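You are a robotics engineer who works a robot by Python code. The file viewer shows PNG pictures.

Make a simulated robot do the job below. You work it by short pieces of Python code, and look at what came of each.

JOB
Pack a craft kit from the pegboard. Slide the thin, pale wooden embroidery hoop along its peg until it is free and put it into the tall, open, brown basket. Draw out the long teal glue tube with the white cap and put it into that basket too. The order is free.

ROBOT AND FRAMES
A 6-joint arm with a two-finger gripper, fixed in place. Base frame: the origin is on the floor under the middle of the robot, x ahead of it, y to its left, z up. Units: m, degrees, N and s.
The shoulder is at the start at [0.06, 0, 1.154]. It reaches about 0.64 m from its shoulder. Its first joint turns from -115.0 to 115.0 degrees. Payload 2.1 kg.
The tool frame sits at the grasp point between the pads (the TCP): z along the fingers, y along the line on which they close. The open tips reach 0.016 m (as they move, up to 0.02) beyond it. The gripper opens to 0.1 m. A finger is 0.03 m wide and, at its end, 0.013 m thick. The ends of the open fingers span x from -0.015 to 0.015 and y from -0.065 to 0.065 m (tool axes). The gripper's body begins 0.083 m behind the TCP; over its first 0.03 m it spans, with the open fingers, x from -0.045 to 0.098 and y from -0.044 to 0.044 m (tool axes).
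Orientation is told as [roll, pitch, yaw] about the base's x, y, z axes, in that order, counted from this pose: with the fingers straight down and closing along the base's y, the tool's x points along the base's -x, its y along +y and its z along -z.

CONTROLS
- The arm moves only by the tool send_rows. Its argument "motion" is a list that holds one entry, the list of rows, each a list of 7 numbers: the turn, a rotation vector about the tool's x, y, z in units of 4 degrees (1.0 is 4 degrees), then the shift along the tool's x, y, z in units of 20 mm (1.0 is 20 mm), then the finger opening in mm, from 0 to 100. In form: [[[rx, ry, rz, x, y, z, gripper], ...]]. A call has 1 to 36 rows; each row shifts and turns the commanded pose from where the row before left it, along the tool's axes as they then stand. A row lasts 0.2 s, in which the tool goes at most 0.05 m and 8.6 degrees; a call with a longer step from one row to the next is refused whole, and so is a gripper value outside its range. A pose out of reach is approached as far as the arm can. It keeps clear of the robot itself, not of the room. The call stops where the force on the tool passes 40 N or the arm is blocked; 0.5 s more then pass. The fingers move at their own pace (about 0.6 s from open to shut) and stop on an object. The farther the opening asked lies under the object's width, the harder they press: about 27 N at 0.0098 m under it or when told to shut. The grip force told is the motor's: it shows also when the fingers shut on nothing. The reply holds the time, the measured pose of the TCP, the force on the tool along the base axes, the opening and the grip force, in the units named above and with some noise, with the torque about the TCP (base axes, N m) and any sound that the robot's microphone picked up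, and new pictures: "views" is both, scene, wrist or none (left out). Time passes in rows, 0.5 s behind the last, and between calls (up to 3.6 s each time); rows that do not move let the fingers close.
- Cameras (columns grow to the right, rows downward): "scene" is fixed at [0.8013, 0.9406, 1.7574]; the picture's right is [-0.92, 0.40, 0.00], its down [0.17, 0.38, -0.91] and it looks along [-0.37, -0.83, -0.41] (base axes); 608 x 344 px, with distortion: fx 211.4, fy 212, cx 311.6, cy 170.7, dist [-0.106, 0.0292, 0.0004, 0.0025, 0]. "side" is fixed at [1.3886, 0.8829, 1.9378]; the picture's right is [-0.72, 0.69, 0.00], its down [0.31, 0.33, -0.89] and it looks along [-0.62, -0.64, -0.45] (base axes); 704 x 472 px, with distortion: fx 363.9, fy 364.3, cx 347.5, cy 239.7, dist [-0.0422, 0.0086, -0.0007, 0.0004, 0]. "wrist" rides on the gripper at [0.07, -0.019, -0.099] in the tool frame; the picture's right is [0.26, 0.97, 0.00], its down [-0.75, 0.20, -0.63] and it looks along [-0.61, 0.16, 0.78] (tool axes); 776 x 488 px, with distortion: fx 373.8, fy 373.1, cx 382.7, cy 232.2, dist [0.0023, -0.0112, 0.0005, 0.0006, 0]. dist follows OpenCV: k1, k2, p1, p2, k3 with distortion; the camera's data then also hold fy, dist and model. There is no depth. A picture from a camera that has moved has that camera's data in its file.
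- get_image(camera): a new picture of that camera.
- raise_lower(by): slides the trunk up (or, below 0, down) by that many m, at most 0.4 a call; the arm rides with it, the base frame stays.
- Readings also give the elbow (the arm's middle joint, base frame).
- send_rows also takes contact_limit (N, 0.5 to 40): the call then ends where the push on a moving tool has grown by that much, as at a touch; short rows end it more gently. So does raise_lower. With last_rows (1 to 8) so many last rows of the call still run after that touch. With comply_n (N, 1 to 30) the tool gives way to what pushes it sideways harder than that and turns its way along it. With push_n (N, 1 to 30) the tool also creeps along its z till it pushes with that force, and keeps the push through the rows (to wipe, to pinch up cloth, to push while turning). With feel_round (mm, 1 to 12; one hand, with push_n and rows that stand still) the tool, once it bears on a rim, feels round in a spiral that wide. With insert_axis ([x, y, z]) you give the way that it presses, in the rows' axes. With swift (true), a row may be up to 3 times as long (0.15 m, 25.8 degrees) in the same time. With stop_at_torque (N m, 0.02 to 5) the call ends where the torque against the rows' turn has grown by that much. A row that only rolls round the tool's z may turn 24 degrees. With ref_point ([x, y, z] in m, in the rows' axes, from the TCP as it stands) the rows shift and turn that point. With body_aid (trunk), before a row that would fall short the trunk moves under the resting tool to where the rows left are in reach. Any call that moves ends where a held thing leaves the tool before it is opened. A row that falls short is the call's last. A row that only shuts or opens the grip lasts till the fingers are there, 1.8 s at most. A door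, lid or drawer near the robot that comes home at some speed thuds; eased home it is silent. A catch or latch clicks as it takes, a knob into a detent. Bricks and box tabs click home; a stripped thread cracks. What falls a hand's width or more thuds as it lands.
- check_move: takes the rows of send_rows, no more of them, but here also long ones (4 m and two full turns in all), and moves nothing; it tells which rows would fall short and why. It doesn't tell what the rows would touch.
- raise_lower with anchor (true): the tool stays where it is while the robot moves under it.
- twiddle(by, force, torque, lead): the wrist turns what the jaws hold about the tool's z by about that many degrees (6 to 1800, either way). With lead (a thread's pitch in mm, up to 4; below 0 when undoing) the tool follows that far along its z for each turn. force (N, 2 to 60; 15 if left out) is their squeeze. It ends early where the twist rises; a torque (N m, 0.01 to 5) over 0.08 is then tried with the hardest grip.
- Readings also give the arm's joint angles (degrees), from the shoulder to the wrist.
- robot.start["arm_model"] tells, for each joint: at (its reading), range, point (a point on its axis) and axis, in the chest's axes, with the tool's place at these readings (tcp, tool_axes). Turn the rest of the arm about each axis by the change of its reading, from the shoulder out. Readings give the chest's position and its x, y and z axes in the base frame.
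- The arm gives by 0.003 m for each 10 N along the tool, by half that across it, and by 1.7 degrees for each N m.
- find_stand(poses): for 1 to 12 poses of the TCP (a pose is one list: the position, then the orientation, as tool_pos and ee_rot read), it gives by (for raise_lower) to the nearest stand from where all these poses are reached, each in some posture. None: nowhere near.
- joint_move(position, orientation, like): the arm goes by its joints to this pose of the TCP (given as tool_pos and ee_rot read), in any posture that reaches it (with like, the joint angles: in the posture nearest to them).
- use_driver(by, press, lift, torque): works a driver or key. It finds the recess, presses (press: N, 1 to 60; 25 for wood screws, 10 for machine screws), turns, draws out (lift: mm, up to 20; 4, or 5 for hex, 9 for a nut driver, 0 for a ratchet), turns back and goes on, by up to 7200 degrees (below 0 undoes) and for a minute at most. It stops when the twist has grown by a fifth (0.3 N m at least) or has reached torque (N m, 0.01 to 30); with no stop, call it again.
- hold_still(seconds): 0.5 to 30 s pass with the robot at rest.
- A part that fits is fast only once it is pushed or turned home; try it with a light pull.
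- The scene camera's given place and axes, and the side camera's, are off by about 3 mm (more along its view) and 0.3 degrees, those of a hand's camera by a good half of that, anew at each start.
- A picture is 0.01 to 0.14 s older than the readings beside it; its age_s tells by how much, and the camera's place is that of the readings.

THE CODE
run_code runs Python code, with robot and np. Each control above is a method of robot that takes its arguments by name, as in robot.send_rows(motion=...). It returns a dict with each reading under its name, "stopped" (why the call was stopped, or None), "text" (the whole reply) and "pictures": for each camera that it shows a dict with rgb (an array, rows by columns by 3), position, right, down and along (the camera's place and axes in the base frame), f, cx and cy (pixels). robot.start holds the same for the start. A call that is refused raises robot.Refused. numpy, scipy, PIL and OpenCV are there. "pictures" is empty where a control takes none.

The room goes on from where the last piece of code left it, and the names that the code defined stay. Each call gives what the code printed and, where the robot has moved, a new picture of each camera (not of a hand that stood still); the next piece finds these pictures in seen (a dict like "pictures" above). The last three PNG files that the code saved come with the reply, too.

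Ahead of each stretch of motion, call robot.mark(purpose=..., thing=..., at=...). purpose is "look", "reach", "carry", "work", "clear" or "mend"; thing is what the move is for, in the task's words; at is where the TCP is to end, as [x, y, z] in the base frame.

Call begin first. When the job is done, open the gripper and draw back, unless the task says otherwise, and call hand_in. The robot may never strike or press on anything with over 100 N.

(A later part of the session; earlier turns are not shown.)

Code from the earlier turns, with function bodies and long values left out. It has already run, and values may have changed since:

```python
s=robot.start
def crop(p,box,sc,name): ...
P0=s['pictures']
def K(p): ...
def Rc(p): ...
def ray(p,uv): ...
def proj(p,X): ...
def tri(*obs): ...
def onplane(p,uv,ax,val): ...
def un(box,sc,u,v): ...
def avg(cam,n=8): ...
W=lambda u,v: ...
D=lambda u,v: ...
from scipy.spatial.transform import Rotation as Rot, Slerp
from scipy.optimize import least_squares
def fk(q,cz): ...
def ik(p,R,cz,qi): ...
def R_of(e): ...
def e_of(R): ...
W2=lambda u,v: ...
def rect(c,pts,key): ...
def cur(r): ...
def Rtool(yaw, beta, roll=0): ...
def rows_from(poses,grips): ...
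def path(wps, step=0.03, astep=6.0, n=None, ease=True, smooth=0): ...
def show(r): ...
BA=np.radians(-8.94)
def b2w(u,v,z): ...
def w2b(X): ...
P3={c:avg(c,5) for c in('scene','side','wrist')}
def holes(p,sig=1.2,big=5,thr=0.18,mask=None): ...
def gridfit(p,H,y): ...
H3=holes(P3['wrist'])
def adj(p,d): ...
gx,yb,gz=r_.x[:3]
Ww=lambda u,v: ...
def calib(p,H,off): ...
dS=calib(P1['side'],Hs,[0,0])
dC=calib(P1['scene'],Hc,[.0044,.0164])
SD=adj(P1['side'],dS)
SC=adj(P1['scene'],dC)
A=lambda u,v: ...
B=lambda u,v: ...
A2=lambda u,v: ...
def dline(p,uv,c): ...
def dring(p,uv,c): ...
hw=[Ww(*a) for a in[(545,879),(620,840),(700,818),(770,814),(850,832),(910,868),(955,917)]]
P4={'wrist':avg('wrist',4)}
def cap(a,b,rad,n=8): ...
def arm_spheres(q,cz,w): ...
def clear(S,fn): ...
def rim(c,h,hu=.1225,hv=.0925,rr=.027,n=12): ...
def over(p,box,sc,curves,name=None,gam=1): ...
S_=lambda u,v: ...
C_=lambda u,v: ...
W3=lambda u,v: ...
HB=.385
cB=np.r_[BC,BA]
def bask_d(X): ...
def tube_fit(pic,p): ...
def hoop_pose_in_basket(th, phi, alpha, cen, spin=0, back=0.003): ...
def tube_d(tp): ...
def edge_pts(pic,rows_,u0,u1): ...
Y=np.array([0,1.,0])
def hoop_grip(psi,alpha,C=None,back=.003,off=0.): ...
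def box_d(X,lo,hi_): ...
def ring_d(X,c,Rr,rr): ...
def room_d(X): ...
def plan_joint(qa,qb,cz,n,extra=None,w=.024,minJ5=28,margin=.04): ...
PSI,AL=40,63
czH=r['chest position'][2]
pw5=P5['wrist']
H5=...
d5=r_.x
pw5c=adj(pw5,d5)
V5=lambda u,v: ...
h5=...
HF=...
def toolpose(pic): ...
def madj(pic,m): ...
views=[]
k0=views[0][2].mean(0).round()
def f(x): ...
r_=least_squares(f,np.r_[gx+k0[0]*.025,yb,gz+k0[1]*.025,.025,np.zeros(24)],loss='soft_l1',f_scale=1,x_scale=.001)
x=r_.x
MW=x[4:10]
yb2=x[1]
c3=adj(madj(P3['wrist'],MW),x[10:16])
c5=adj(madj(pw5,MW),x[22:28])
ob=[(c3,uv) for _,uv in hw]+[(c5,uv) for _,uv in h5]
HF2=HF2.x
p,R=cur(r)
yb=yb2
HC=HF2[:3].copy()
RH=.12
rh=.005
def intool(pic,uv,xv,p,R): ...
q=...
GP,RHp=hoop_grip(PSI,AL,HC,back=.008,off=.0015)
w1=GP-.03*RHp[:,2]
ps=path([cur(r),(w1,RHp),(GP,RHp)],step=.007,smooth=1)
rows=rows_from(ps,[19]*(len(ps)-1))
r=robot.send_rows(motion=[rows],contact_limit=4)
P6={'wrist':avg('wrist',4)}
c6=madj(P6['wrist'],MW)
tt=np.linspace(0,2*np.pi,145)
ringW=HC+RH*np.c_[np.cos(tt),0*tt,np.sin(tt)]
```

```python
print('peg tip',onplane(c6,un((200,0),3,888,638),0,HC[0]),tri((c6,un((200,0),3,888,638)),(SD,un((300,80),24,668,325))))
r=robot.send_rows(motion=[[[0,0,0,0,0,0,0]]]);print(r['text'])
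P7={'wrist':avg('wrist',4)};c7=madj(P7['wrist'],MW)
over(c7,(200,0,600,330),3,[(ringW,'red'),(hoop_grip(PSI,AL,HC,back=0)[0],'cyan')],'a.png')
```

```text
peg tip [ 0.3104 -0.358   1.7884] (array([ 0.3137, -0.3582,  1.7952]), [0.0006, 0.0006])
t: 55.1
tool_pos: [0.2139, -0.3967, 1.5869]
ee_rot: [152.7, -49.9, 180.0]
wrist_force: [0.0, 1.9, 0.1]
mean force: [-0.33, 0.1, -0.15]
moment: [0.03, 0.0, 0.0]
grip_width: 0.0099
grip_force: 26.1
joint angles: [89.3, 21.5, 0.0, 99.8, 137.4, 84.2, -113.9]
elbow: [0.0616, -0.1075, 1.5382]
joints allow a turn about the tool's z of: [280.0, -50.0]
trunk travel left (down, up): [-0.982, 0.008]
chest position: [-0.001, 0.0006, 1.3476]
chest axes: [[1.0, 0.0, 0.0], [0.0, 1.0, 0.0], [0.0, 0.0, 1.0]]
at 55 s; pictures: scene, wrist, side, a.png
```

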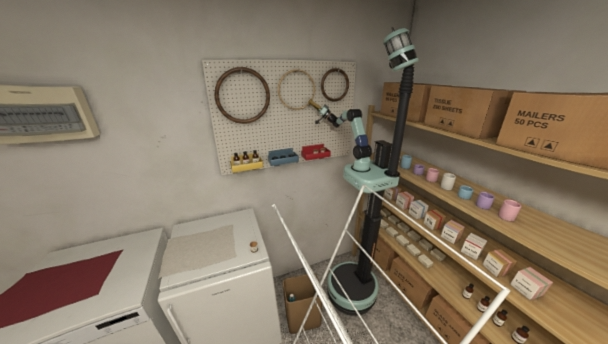

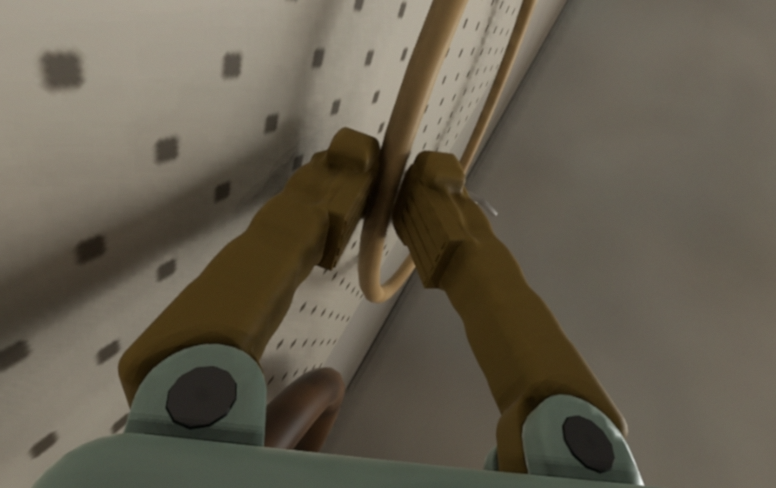

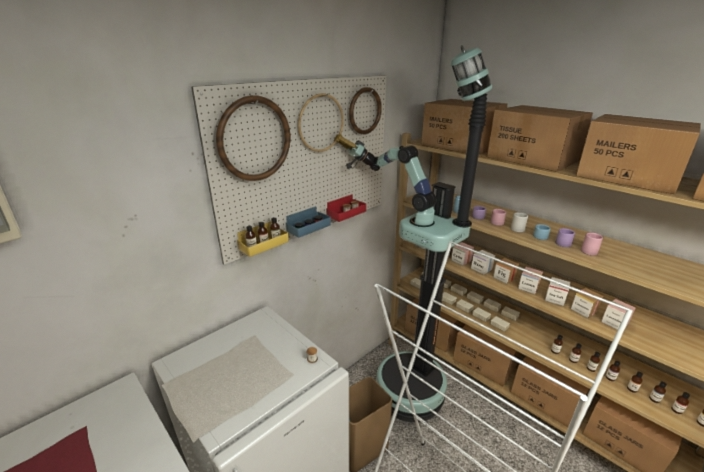

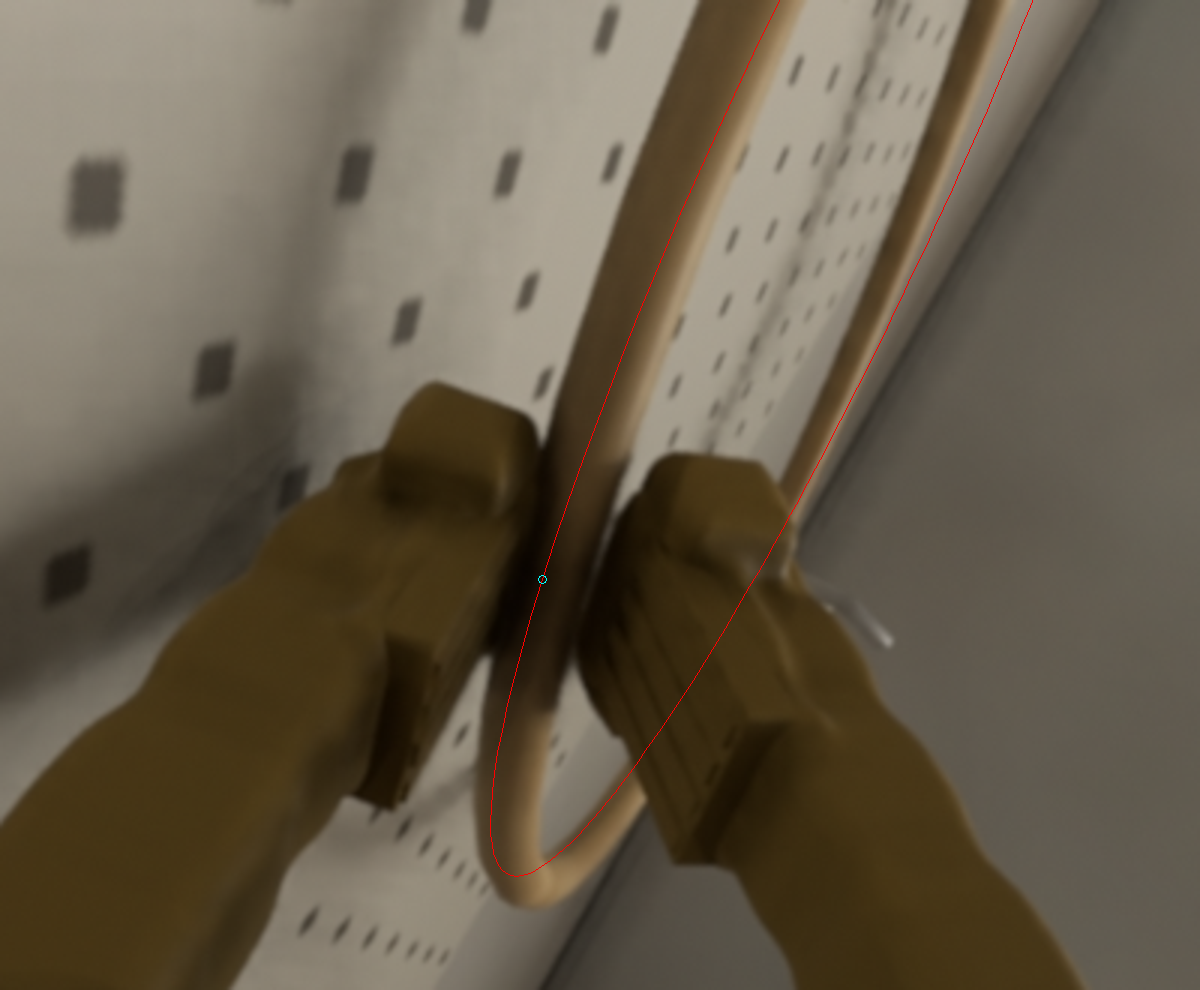

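```python
p,R=cur(r)
wp=[(p+np.array([0,dy,dz]),R) for dy,dz in[(0,0),(.008,.007),(.02,.014),(.036,.027),(.055,.029),(.078,.029)]]
ps=path(wp,step=.006,smooth=1)
rows=rows_from(ps,[0]*(len(ps)-1));t=robot.check_move(motion=[rows])['text'];print(t)
robot.mark(purpose="work",thing="pale wooden embroidery hoop",at=list(map(float,wp[-1][0])))
r=robot.send_rows(motion=[rows],contact_limit=4);print(r['text'])
P8={c:avg(c,5) for c in('scene','wrist','side')}
crop(P8['wrist'],(200,0,600,330),3,'a.png');crop(P8['side'],(290,70,420,190),9,'b.png');crop(P8['scene'],(265,50,355,135),12,'c.png')
```

```text
every row is in reach
t: 59.3
tool_pos: [0.2129, -0.3184, 1.6164]
ee_rot: [152.8, -49.8, 180.1]
wrist_force: [-0.3, -0.1, -0.3]
moment: [-0.02, 0.06, -0.03]
grip_width: 0.0099
grip_force: 26.5
joint angles: [89.2, -0.4, 0.0, 120.7, 137.3, 83.5, -113.4]
elbow: [0.0627, -0.0317, 1.5676]
joints allow a turn about the tool's z of: [280.0, -60.0]
trunk travel left (down, up): [-0.982, 0.008]
chest position: [-0.001, 0.0006, 1.3476]
chest axes: [[1.0, 0.0, 0.0], [0.0, 1.0, 0.0], [0.0, 0.0, 1.0]]
at 59 s; pictures: scene, wrist, side, a.png, b.png, c.png
```

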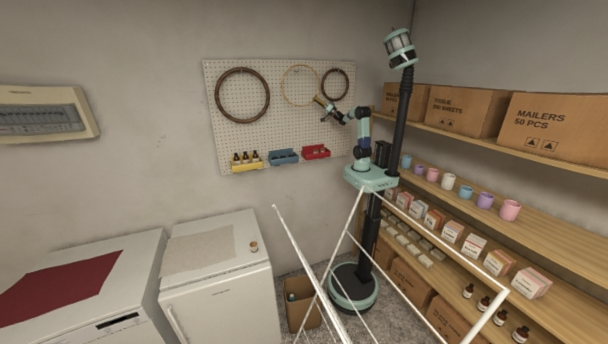

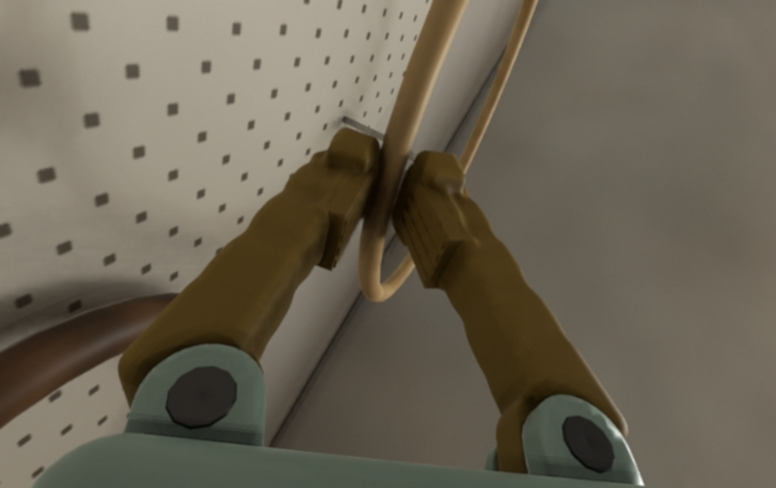

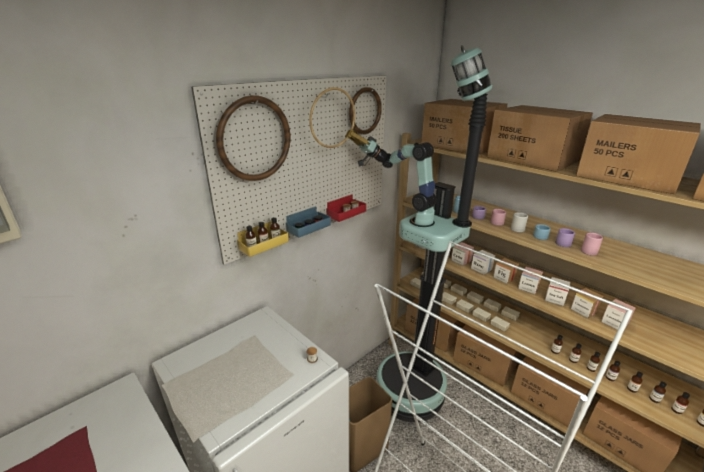

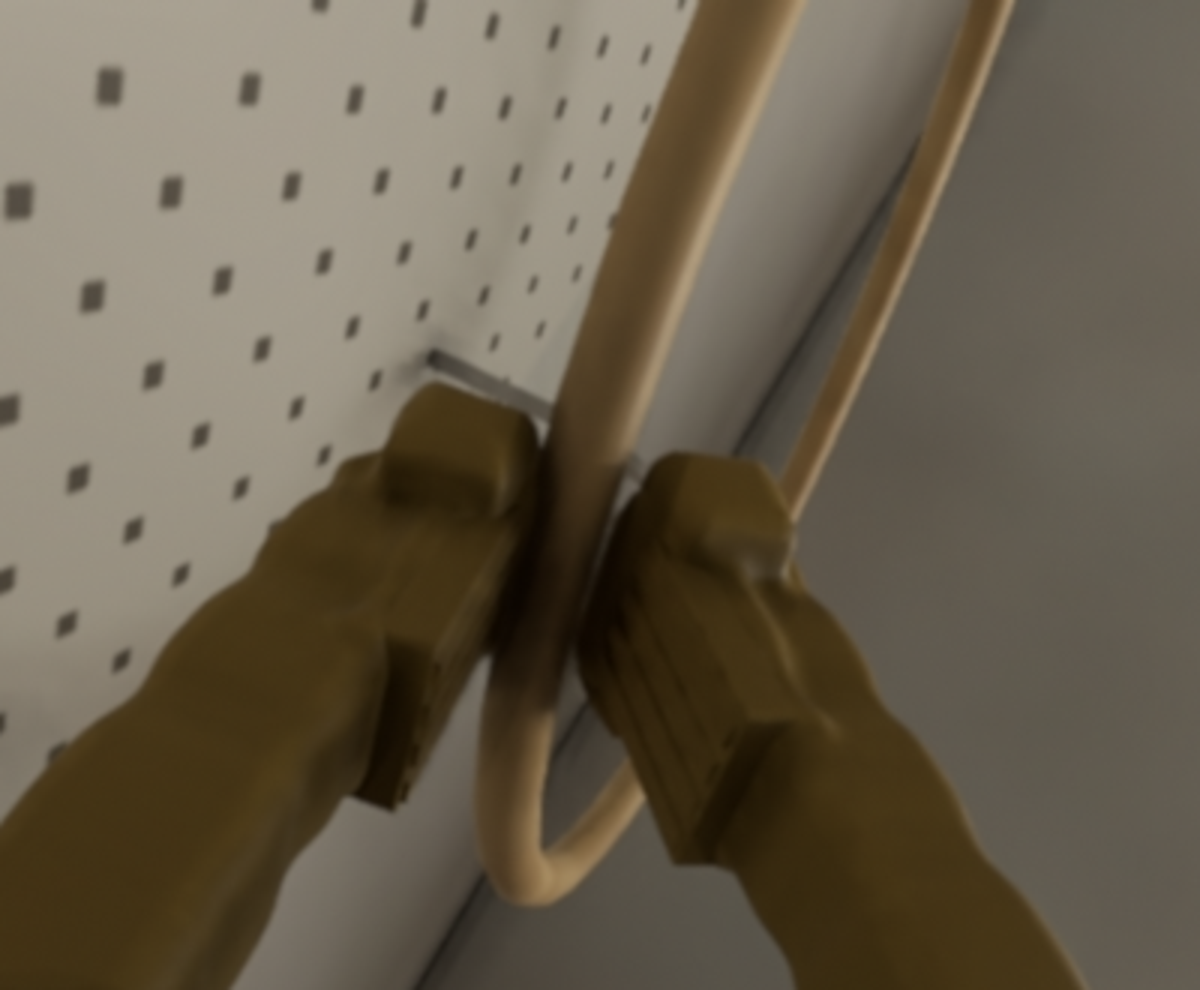

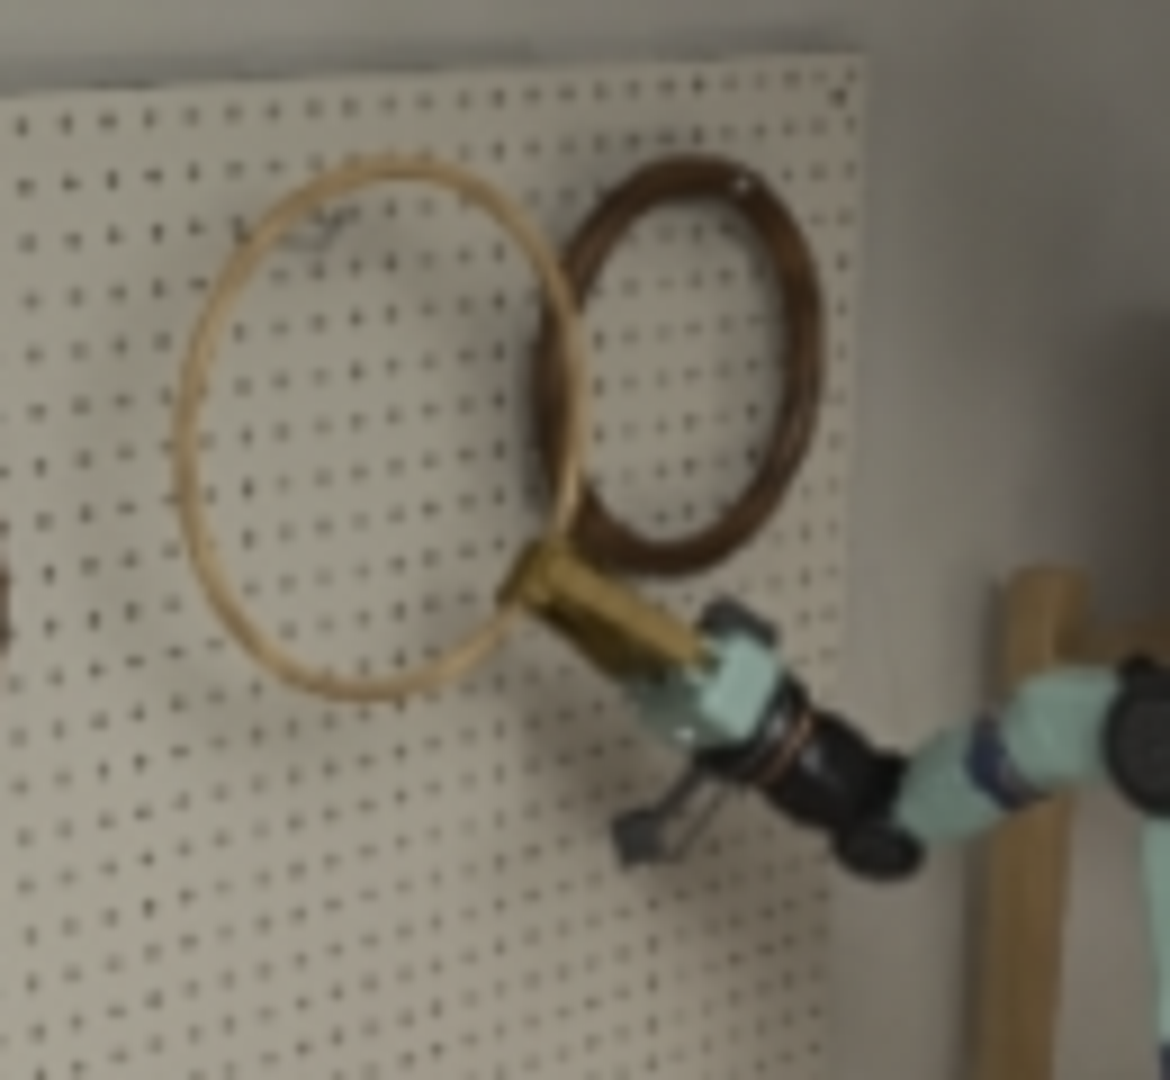

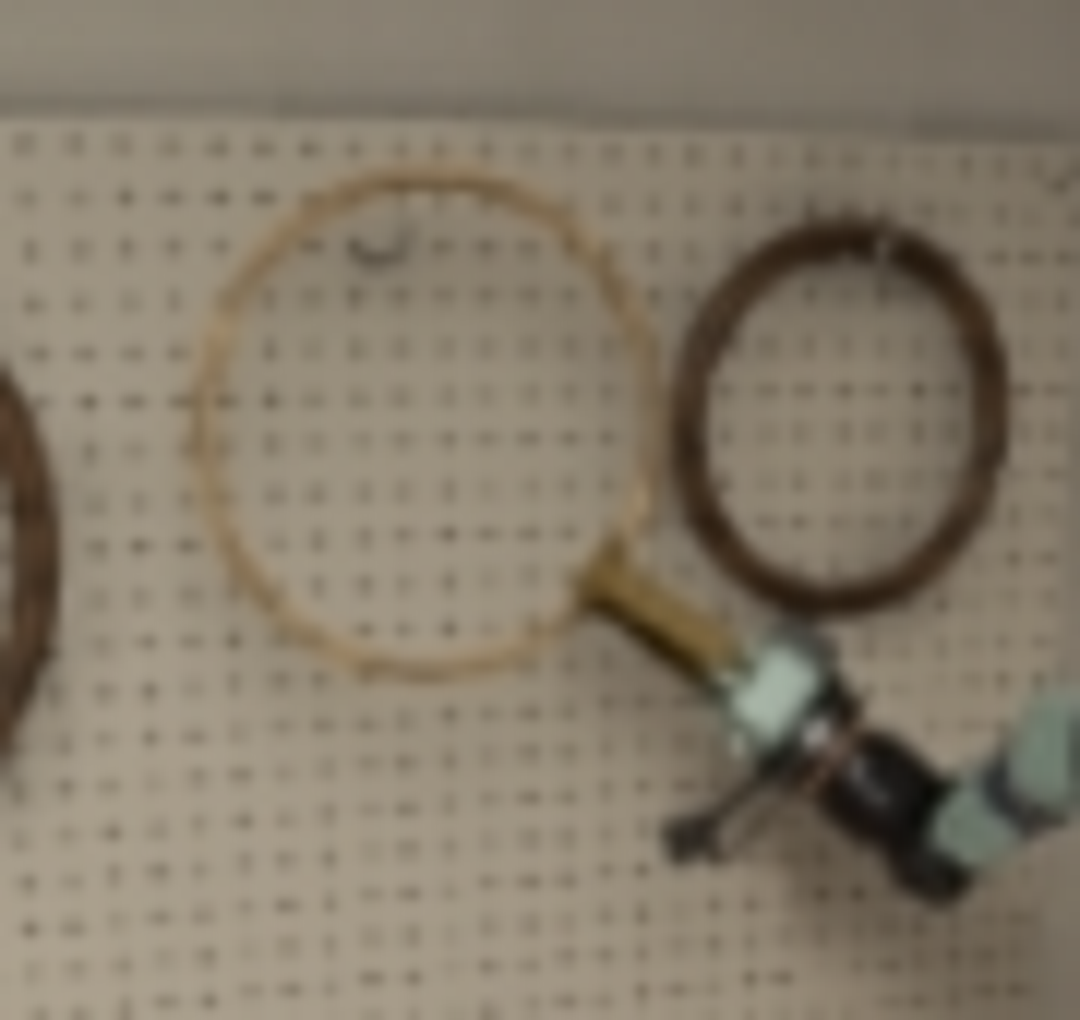

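```python
p,R=cur(r);c8=madj(P8['wrist'],MW)
def ringpts(c,Nv,n=1440):
    Nv=Nv/np.linalg.norm(Nv);a=np.cross(Nv,[0.3,0.1,1.]);a/=np.linalg.norm(a);b=np.cross(Nv,a);t=np.linspace(0,2*np.pi,n,endpoint=False)
    return c+RH*(np.outer(np.cos(t),a)+np.outer(np.sin(t),b))
def dr(pic,uv,Yr):
    o,d=ray(pic,uv);i=np.linalg.norm(np.cross(Yr-o,d),axis=1).argmin();w=o-Yr[i];tg=Yr[(i+1)%len(Yr)]-Yr[i-1];nn=np.cross(tg,d);return w@nn/np.linalg.norm(nn)
def fit_hand(ob,p,R,x0):
    def f(x):
        Yr=ringpts(p+R@x[:3],R@np.array([x[3],1,x[4]]));return [w*dr(pic,uv,Yr) for pic,uv,w in ob]
    s_=least_squares(f,x0,x_scale=[.01,.01,.01,.1,.1],jac=lambda x:np.array([(np.array(f(x+h))-np.array(f(x-h)))/2/h.sum() for h in np.diag([2e-4]*3+[2e-3]*2)]).T);return s_
wr_pts=[(752,5),(700,130),(655,260),(600,430),(520,720),(508,810),(535,880),(580,855),(620,810),(808,465),(875,315),(935,160),(992,5)]
ob=[(c8,un((200,0),3,*a),4) for a in wr_pts]
ob+=[(SD,un((290,70),9,*a),1) for a in[(400,165),(300,200),(215,310),(186,450),(210,580),(280,668),(370,692),(460,660),(572,480),(575,350),(540,250),(480,188)]]
ob+=[(SC,un((265,50),12,*a),.5) for a in[(430,180),(320,205),(235,295),(202,420),(230,560),(310,640),(420,670),(530,640),(652,450),(635,310),(560,215)]]
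c0=R.T@(HC+[0,.078,.029]-p);n0=R.T@Y
s_=fit_hand(ob,p,R,np.r_[c0,n0[0]/n0[1],n0[2]/n0[1]]);XH=s_.x;print(c0,n0[[0,2]]/n0[1],XH,s_.fun)
CT=XH[:3];NT=np.array([XH[3],1,XH[4]]);NT/=np.linalg.norm(NT)
TUBE_XY=np.array([.5305,-.0252,0])
def place_pose(th,phi,spin,cen,zb=.004):
    a=BA+np.radians(th);d=np.array([np.cos(a),np.sin(a),0]);n=np.array([-np.sin(a),np.cos(a),0]);z=np.array([0,0,1.])
    ph=np.radians(phi);upv=np.cos(ph)*z-np.sin(ph)*n;N=np.cos(ph)*n+np.sin(ph)*z
    sp=np.radians(spin);rr=-(np.cos(sp)*upv-np.sin(sp)*d)
    rt=CT-(CT@NT)*NT;rt/=np.linalg.norm(rt)
    Rw=np.c_[rr,N,np.cross(rr,N)]@np.c_[rt,NT,np.cross(rt,NT)].T
    c=b2w(cen[0],cen[1],zb+rh+RH*np.cos(ph));return c-Rw@CT,Rw,ringpts(c,N,72)
def evalp(x,cz=.5,verbose=False):
    pp,RR,ring=place_pose(x[0],x[1],x[2],x[3:5]);q,e=ik(pp,RR,cz,[-10,65,0,62,-22,50,0]);S=arm_spheres(q,cz,.03);S['ring']=[(a,rh) for a in ring]
    cb=clear(S,bask_d);ct=clear(S,tube_d(TUBE_XY))
    low=[(np.array([a[0],a[1],.2]),rh) for a in ring];cs=clear({'r':low},tube_d(TUBE_XY))['r']
    print(x,q.round(0),round(e,3),{k:cb[k] for k in('fore','wrist','j6','flange','body','cam','ring')},'tube',{k:ct[k] for k in('fing','ring')},'ring passing',cs)
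for x in[(35,5,0,0,0),(35,7,0,0,0),(35,7,2,0,0),(35,7,3,-.002,.002),(35,9,0,-.002,.002),(35,5,4,0,0),(37,6,2,0,0)]: evalp(np.array(x))
```

```text
[0.0017 0.0537 0.1143] [ 0.0013 -0.5122] [ 0.0026  0.0514  0.1165  0.0575 -0.4747] [ 0.0005 -0.0001  0.0011  0.0019 -0.0012 -0.0028 -0.0008  0.0001 -0.0015  0.0001 -0.0011  0.0009 -0.     -0.0006 -0.0013 -0.0013 -0.001  -0.002
 -0.0023 -0.0006  0.0005  0.0013  0.0017  0.0007  0.      0.0013 -0.0001 -0.      0.     -0.0019 -0.0011 -0.0001  0.0003 -0.0001 -0.0011 -0.0009]
[35  5  0  0  0] [-13.  65.   0.  63. -26.  50.   7.] 0.0 {'fore': 0.05, 'wrist': 0.038, 'j6': 0.023, 'flange': 0.013, 'body': 0.01, 'cam': 0.024, 'ring': 0.018} tube {'fing': 0.015, 'ring': 0.034} ring passing 0.034
[35  7  0  0  0] [-11.  66.   0.  61. -23.  50.   3.] 0.0 {'fore': 0.057, 'wrist': 0.044, 'j6': 0.031, 'flange': 0.02, 'body': 0.016, 'cam': 0.028, 'ring': 0.017} tube {'fing': 0.012, 'ring': 0.03} ring passing 0.03
[35  7  2  0  0] [-10.  63.   0.  69. -25.  45.   5.] 0.0 {'fore': 0.06, 'wrist': 0.047, 'j6': 0.036, 'flange': 0.025, 'body': 0.02, 'cam': 0.022, 'ring': 0.017} tube {'fing': 0.015, 'ring': 0.03} ring passing 0.03
[35.     7.     3.    -0.002  0.002] [-11.  61.   0.  73. -26.  42.   7.] 0.0 {'fore': 0.061, 'wrist': 0.047, 'j6': 0.037, 'flange': 0.025, 'body': 0.021, 'cam': 0.016, 'ring': 0.015} tube {'fing': 0.019, 'ring': 0.032} ring passing 0.032
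[35.     9.     0.    -0.002  0.002] [-10.  66.   0.  60. -20.  51.  -1.] 0.0 {'fore': 0.062, 'wrist': 0.049, 'j6': 0.037, 'flange': 0.025, 'body': 0.02, 'cam': 0.023, 'ring': 0.014} tube {'fing': 0.011, 'ring': 0.028} ring passing 0.028
[35  5  4  0  0] [-12.  59.   0.  76. -31.  39.  13.] 0.0 {'fore': 0.056, 'wrist': 0.044, 'j6': 0.034, 'flange': 0.023, 'body': 0.018, 'cam': 0.01, 'ring': 0.018} tube {'fing': 0.021, 'ring': 0.034} ring passing 0.034
[37  6  2  0  0] [-11.  62.   0.  71. -27.  43.   6.] 0.0 {'fore': 0.058, 'wrist': 0.045, 'j6': 0.033, 'flange': 0.022, 'body': 0.018, 'cam': 0.021, 'ring': 0.014} tube {'fing': 0.016, 'ring': 0.033} ring passing 0.033
at 59 s; pictures: none, as the robot has not moved
```

```python
XP=np.array([35,7,2,0,0.]);czP=.50
PP,RPH,ringP=place_pose(*XP[:3],XP[3:5])
cz=r['chest position'][2];hiH=PP+[0,0,cz-czP]
ringT=ringpts(CT,NT,24)
def room2(X): return np.min([room_d(X),box_d(X,(.0,-.44,1.77),(.68,-.355,1.80)),box_d(X,(-.2,-.17,0),(.17,.17,cz-.09)),box_d(X,(.70,-.04,.84),(.78,.04,.91))],axis=0)
def extra(a): return float(room2(a[0]+ringT@a[1].T).min()-rh)
qa,_=ik(*cur(r),cz,r['joint angles']);qb,e=ik(hiH,RPH,cz,[-10,63,0,69,-25,45,5]);print(qa,qb,e)
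Qp=plan_joint(qa,qb,cz,28,extra=extra,minJ5=32,margin=.06)
F=[fk(q,cz) for q in Qp]
for i,(q,a) in enumerate(zip(Qp,F)):
    j=max(i-1,0)
    print(q.round(0),a[0],(a[0]+a[1]@CT).round(3),round(np.linalg.norm(a[0]-F[j][0]),3),round(np.degrees(Rot.from_matrix(a[1].T@F[j][1]).magnitude()),1),min(clear(arm_spheres(q,cz,.01),room_d).values()),round(extra(a),3))
```

```text
[  89.1317   -0.2769    0.      120.6757  137.3649   83.6019 -113.354 ] [-10.4128  62.6309   0.      68.6208 -24.824   44.7415   5.332 ] 6.351883640235029e-12
[  89.   -0.    0.  121.  137.   84. -113.] [ 0.2129 -0.3184  1.6164] [ 0.312 -0.326  1.696] 0.0 0.0 0.078 0.02
[  89.   -1.    0.  119.  133.   83. -113.] [ 0.2278 -0.3066  1.6156] [ 0.332 -0.307  1.689] 0.019 5.1 0.085 0.047
[  88.   -2.    0.  118.  127.   83. -112.] [ 0.2437 -0.2925  1.6127] [ 0.353 -0.285  1.677] 0.021 5.9 0.094 0.067
[  87.   -3.    0.  116.  121.   82. -111.] [ 0.2597 -0.2768  1.6071] [ 0.374 -0.261  1.66 ] 0.023 6.7 0.106 0.09
[  87.   -5.    0.  115.  114.   81. -109.] [ 0.2748 -0.2602  1.5982] [ 0.393 -0.236  1.638] 0.024 7.2 0.119 0.117
[  85.   -6.    0.  113.  106.   80. -108.] [ 0.288  -0.2437  1.5857] [ 0.409 -0.212  1.61 ] 0.025 7.6 0.131 0.144
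[  84.   -8.    0.  112.   99.   79. -106.] [ 0.2988 -0.2281  1.57  ] [ 0.42  -0.19   1.579] 0.025 7.8 0.144 0.174
[  82.   -9.    0.  110.   91.   78. -104.] [ 0.3069 -0.2141  1.5516] [ 0.427 -0.172  1.544] 0.024 7.8 0.157 0.205
[  80.  -10.    0.  109.   83.   76. -102.] [ 0.3126 -0.202   1.5316] [ 0.429 -0.156  1.508] 0.024 7.6 0.163 0.192
[ 76. -11.   0. 109.  76.  73. -99.] [ 0.3166 -0.1918  1.5107] [ 0.428 -0.144  1.472] 0.024 7.3 0.171 0.184
[ 73. -12.   0. 108.  69.  71. -95.] [ 0.3197 -0.1831  1.4898] [ 0.425 -0.134  1.438] 0.023 6.8 0.179 0.179
[ 68. -12.   0. 109.  62.  67. -91.] [ 0.3232 -0.1752  1.4691] [ 0.422 -0.125  1.406] 0.022 6.2 0.188 0.175
[ 63. -12.   0. 109.  55.  64. -87.] [ 0.3279 -0.1675  1.4488] [ 0.419 -0.117  1.376] 0.022 5.6 0.195 0.16
[ 57. -11.   0. 109.  49.  60. -82.] [ 0.3344 -0.1593  1.4288] [ 0.419 -0.107  1.349] 0.023 5.1 0.195 0.149
[ 51.  -9.   0. 110.  44.  56. -76.] [ 0.3431 -0.15    1.4089] [ 0.42  -0.097  1.323] 0.024 4.6 0.194 0.143
[ 45.  -7.   0. 110.  38.  53. -70.] [ 0.3537 -0.1392  1.3889] [ 0.423 -0.085  1.297] 0.025 4.3 0.193 0.142
[ 38.  -4.   0. 109.  33.  49. -64.] [ 0.366  -0.1268  1.3685] [ 0.428 -0.072  1.272] 0.027 4.1 0.194 0.145
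[ 32.   0.   0. 108.  28.  47. -57.] [ 0.3793 -0.113   1.3476] [ 0.434 -0.057  1.247] 0.028 4.0 0.196 0.151
[ 26.   5.   0. 106.  22.  44. -50.] [ 0.3931 -0.0982  1.326 ] [ 0.44  -0.042  1.222] 0.03 4.0 0.2 0.157
[ 21.  11.   0. 104.  17.  43. -44.] [ 0.4067 -0.083   1.3034] [ 0.445 -0.028  1.195] 0.03 3.9 0.206 0.162
[ 15.  17.   0. 101.  12.  42. -37.] [ 0.4196 -0.0679  1.2798] [ 0.451 -0.015  1.168] 0.031 3.9 0.213 0.167
[ 11.  23.   0.  97.   6.  41. -30.] [ 0.4313 -0.0536  1.2553] [ 0.455 -0.003  1.141] 0.031 3.8 0.223 0.172
[  6.  30.   0.  93.   1.  41. -24.] [ 0.4415 -0.0404  1.2303] [0.459 0.006 1.113] 0.03 3.8 0.226 0.172
[  3.  36.   0.  88.  -4.  42. -18.] [ 0.45   -0.0288  1.2053] [0.461 0.012 1.085] 0.029 3.6 0.209 0.167
[ -1.  42.   0.  84.  -9.  42. -12.] [ 0.4568 -0.0186  1.1809] [0.463 0.017 1.059] 0.027 3.5 0.194 0.165
[ -4.  48.   0.  79. -14.  43.  -7.] [ 0.4618 -0.0099  1.1578] [0.465 0.019 1.034] 0.025 3.3 0.18 0.159
[ -6.  54.   0.  75. -18.  43.  -2.] [ 0.4654 -0.0025  1.1367] [0.466 0.021 1.012] 0.023 3.0 0.158 0.149
[ -9.  59.   0.  72. -22.  44.   2.] [0.4677 0.0037 1.1181] [0.467 0.021 0.992] 0.02 2.6 0.141 0.14
[-10.  63.   0.  69. -25.  45.   5.] [0.469  0.0089 1.1024] [0.468 0.022 0.976] 0.017 2.3 0.128 0.13
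at 59 s; pictures: none, as the robot has not moved
```

```python
ps=[(a[0],a[1]) for a in F]
ps=path(ps[:2],n=2,ease=False)[:-1]+ps[1:-2]+path(ps[-2:],n=2,ease=False)
rows=rows_from(ps,[0]*(len(ps)-1));a=np.array(rows);print(len(rows),np.linalg.norm(a[:,:3],axis=1).max()*4)
t=robot.check_move(motion=[rows])['text'];print(t);assert 'every row' in t
robot.mark(purpose="carry",thing="pale wooden embroidery hoop",at=list(map(float,PP)))
r=robot.send_rows(motion=[rows]);show(r);print(hiH,e_of(RPH))
if r['stopped'] is None and np.linalg.norm(cur(r)[0]-hiH)<.006 and r['grip_width']>.006:
    r=robot.raise_lower(by=-0.4);show(r)
    p,R=cur(r);P9={c:avg(c,5) for c in('scene','wrist','side')};c9=madj(P9['wrist'],MW)
    rg=p+ringpts(CT,NT,145)@R.T
    cv=[(rim(cB,HB),'red'),(rg,'lime'),(np.r_[TUBE_XY[:2],.27],'cyan')]
    over(c9,(0,0,776,488),2,cv,'a.png',.7);over(adj(P9['scene'],dC),(265,215,355,340),9,cv,'b.png');over(adj(P9['side'],dS),(320,290,430,472),6,cv,'c.png')
```

```text
30 7.840721429050867
every row is in reach
{'stopped': None, 't': 65.6, 'tool_pos': [0.4694, 0.0086, 1.101], 'ee_rot': [-18.4, -3.1, 22.8], 'wrist_force': [0.5, -0.4, -0.5], 'moment': [0.0, 0.0, -0.03], 'grip_width': 0.009, 'grip_force': 27.1, 'joint angles': [-10.3, 62.3, 0.0, 69.6, -25.3, 43.9, 5.7], 'trunk travel left (down, up)': [-0.982, 0.008], 'chest position': [-0.0007, 0.001, 1.3476]}
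[0.469  0.0089 1.1024] [-18.2258  -2.8537  22.7097]
{'stopped': None, 't': 70.7, 'tool_pos': [0.4686, 0.0086, 0.7019], 'ee_rot': [-18.3, -3.1, 22.8], 'wrist_force': [-1.0, 0.2, -0.8], 'moment': [0.05, -0.04, -0.03], 'grip_width': 0.009, 'grip_force': 27.3, 'joint angles': [-10.2, 62.0, 0.0, 69.7, -25.2, 44.0, 5.5], 'trunk travel left (down, up)': [-0.582, 0.408], 'chest position': [-0.0014, -0.0001, 0.9474]}
at 71 s; pictures: scene, wrist, side, a.png, b.png, c.png
```

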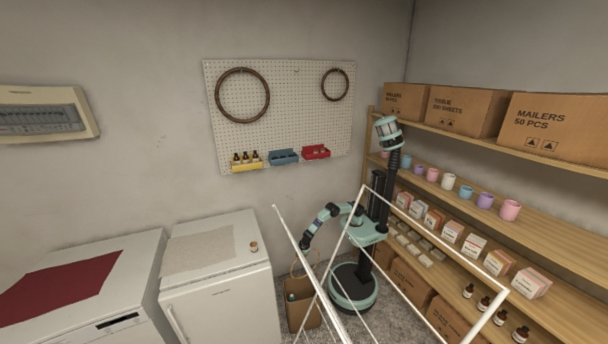

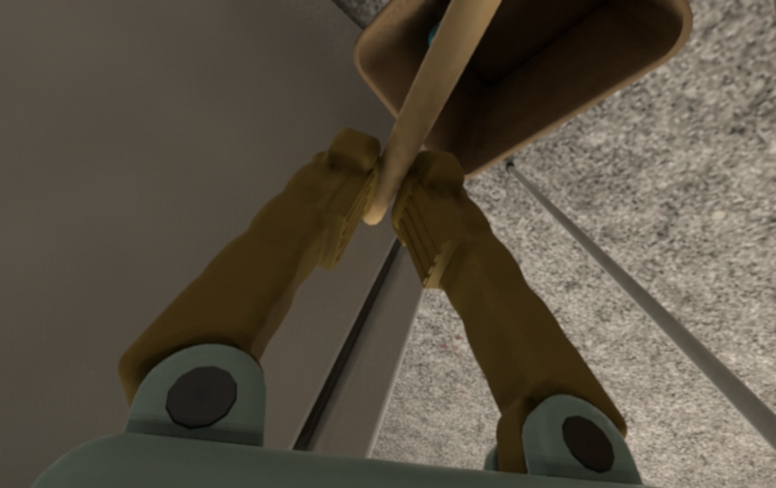

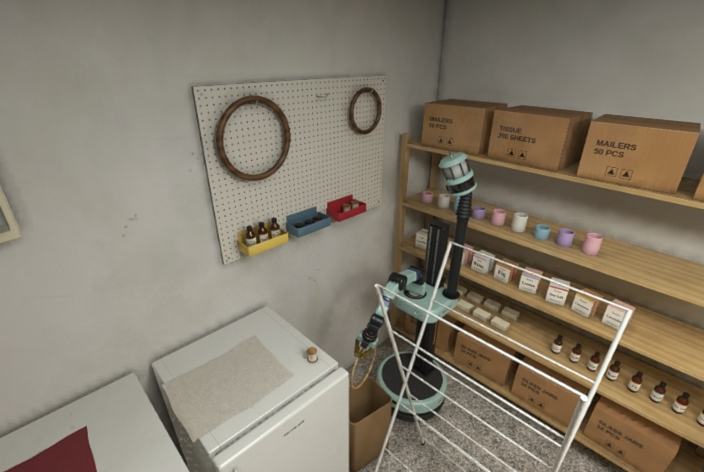

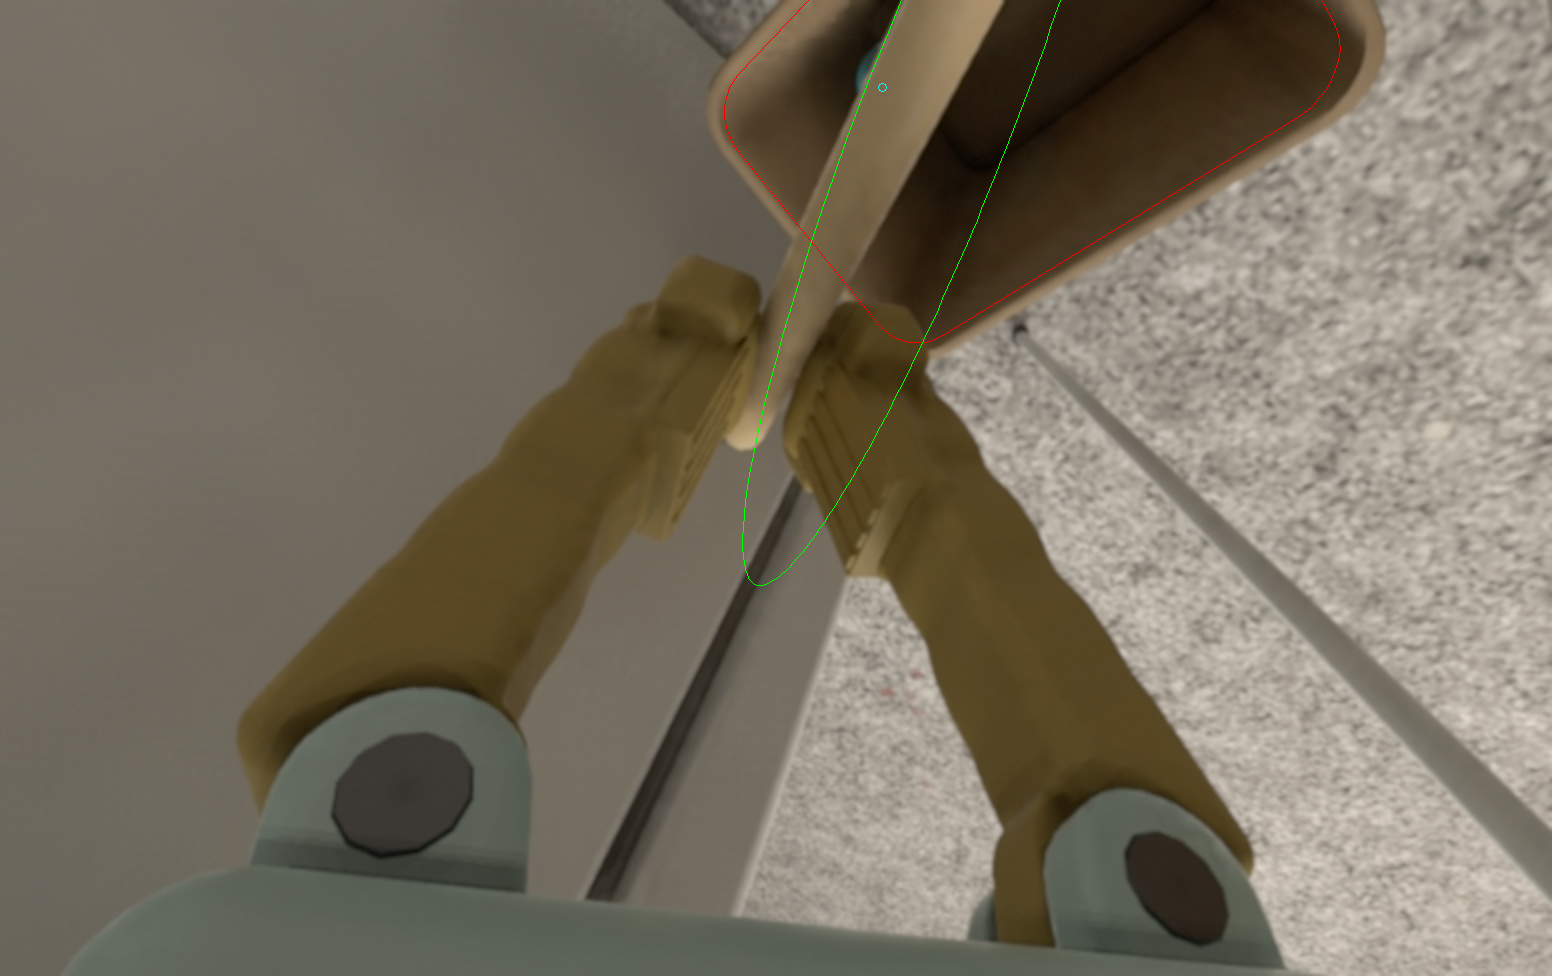

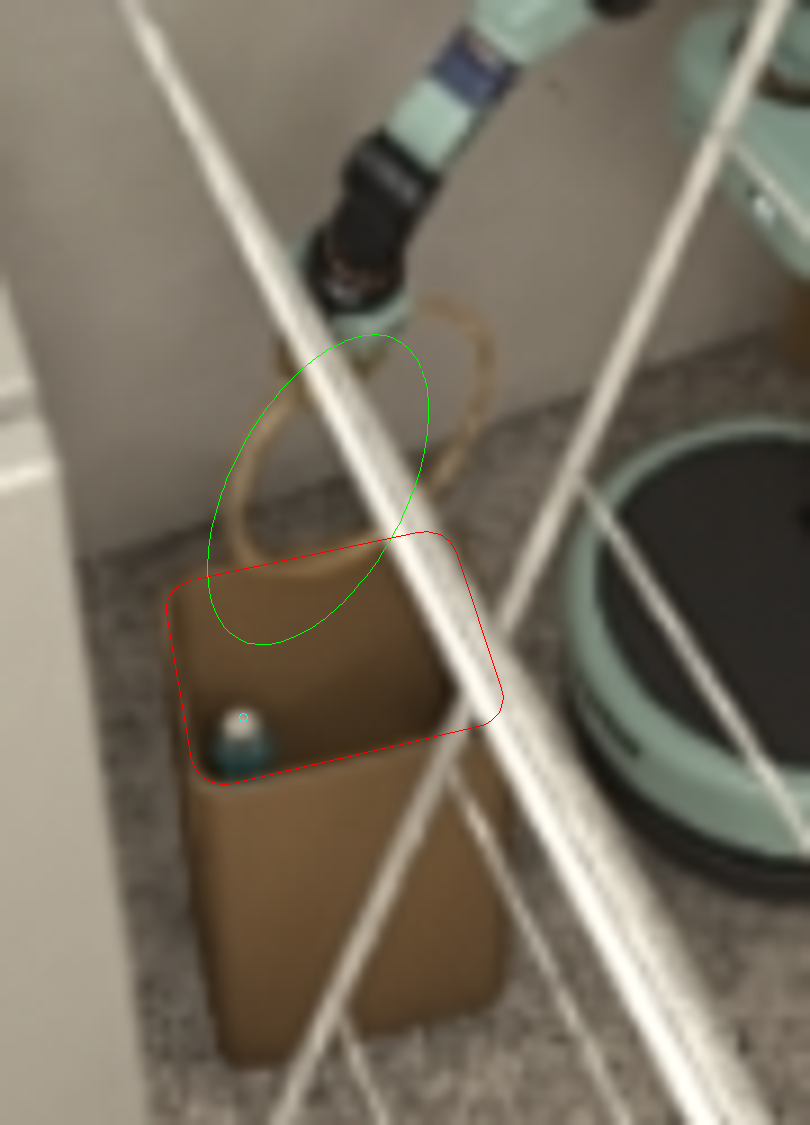

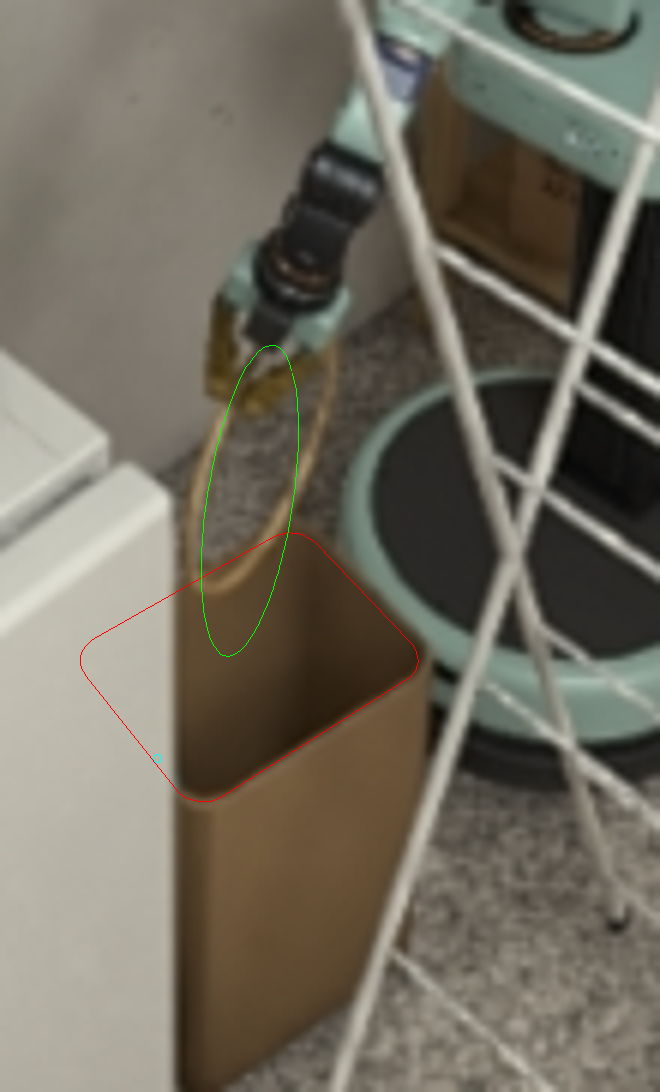

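```python
S9=adj(P9['side'],dS);C9=adj(P9['scene'],dC)
ob9=[(c9,un((0,0),2,*a),2) for a in[(950,3),(905,90),(860,180),(820,270),(785,340),(745,432)]]
ob9+=[(S9,un((320,290),6,*a),1) for a in[(218,425),(196,490),(192,550),(210,588),(245,570),(280,515),(315,440),(335,365)]]
ob9+=[(C9,un((265,215),9,*a),.6) for a in[(285,408),(245,460),(235,520),(260,562),(310,570),(365,550),(445,480),(482,410),(487,350),(465,312),(425,303)]]
x0=np.array([.045,.04,.11,.2,-.4]);s_=fit_hand(ob9,p,R,x0);XH=s_.x;print(XH,s_.fun)
CT=XH[:3];NT=np.array([XH[3],1,XH[4]]);NT/=np.linalg.norm(NT)
rgT=ringpts(CT,NT,720);i=np.abs(rgT[:,0])+np.maximum(rgT[:,2]-.05,0)*9;print('ring at x=0',rgT[i.argmin()],'centre',p+R@CT,'normal',R@NT)
V9=lambda u,v:(c9,un((0,0),2,u,v))
rg=p+ringpts(CT,NT,145)@R.T;cv=[(rim(cB,HB),'red'),(rg,'lime')]
over(c9,(330,0,720,240),4,cv,'a.png',.7);over(C9,(275,235,335,300),14,cv,'b.png');over(S9,(340,325,395,400),12,cv,'c.png')
```

```text
[ 0.0559  0.0406  0.1133 -0.1559 -0.3212] [-0.0004 -0.0005 -0.0004  0.0008  0.0005 -0.001  -0.0008 -0.0015  0.0009 -0.0002 -0.0002  0.0032  0.0018 -0.0007  0.0037 -0.0003 -0.0003 -0.0002
 -0.0013 -0.0022 -0.0031 -0.0021 -0.0005 -0.0005 -0.0005]
ring at x=0 [-0.      0.0004  0.0151] centre [ 0.4219 -0.0078  0.5787] normal [-0.2477  0.9688 -0.0006]
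at 71 s; pictures: a.png, b.png, c.png
```

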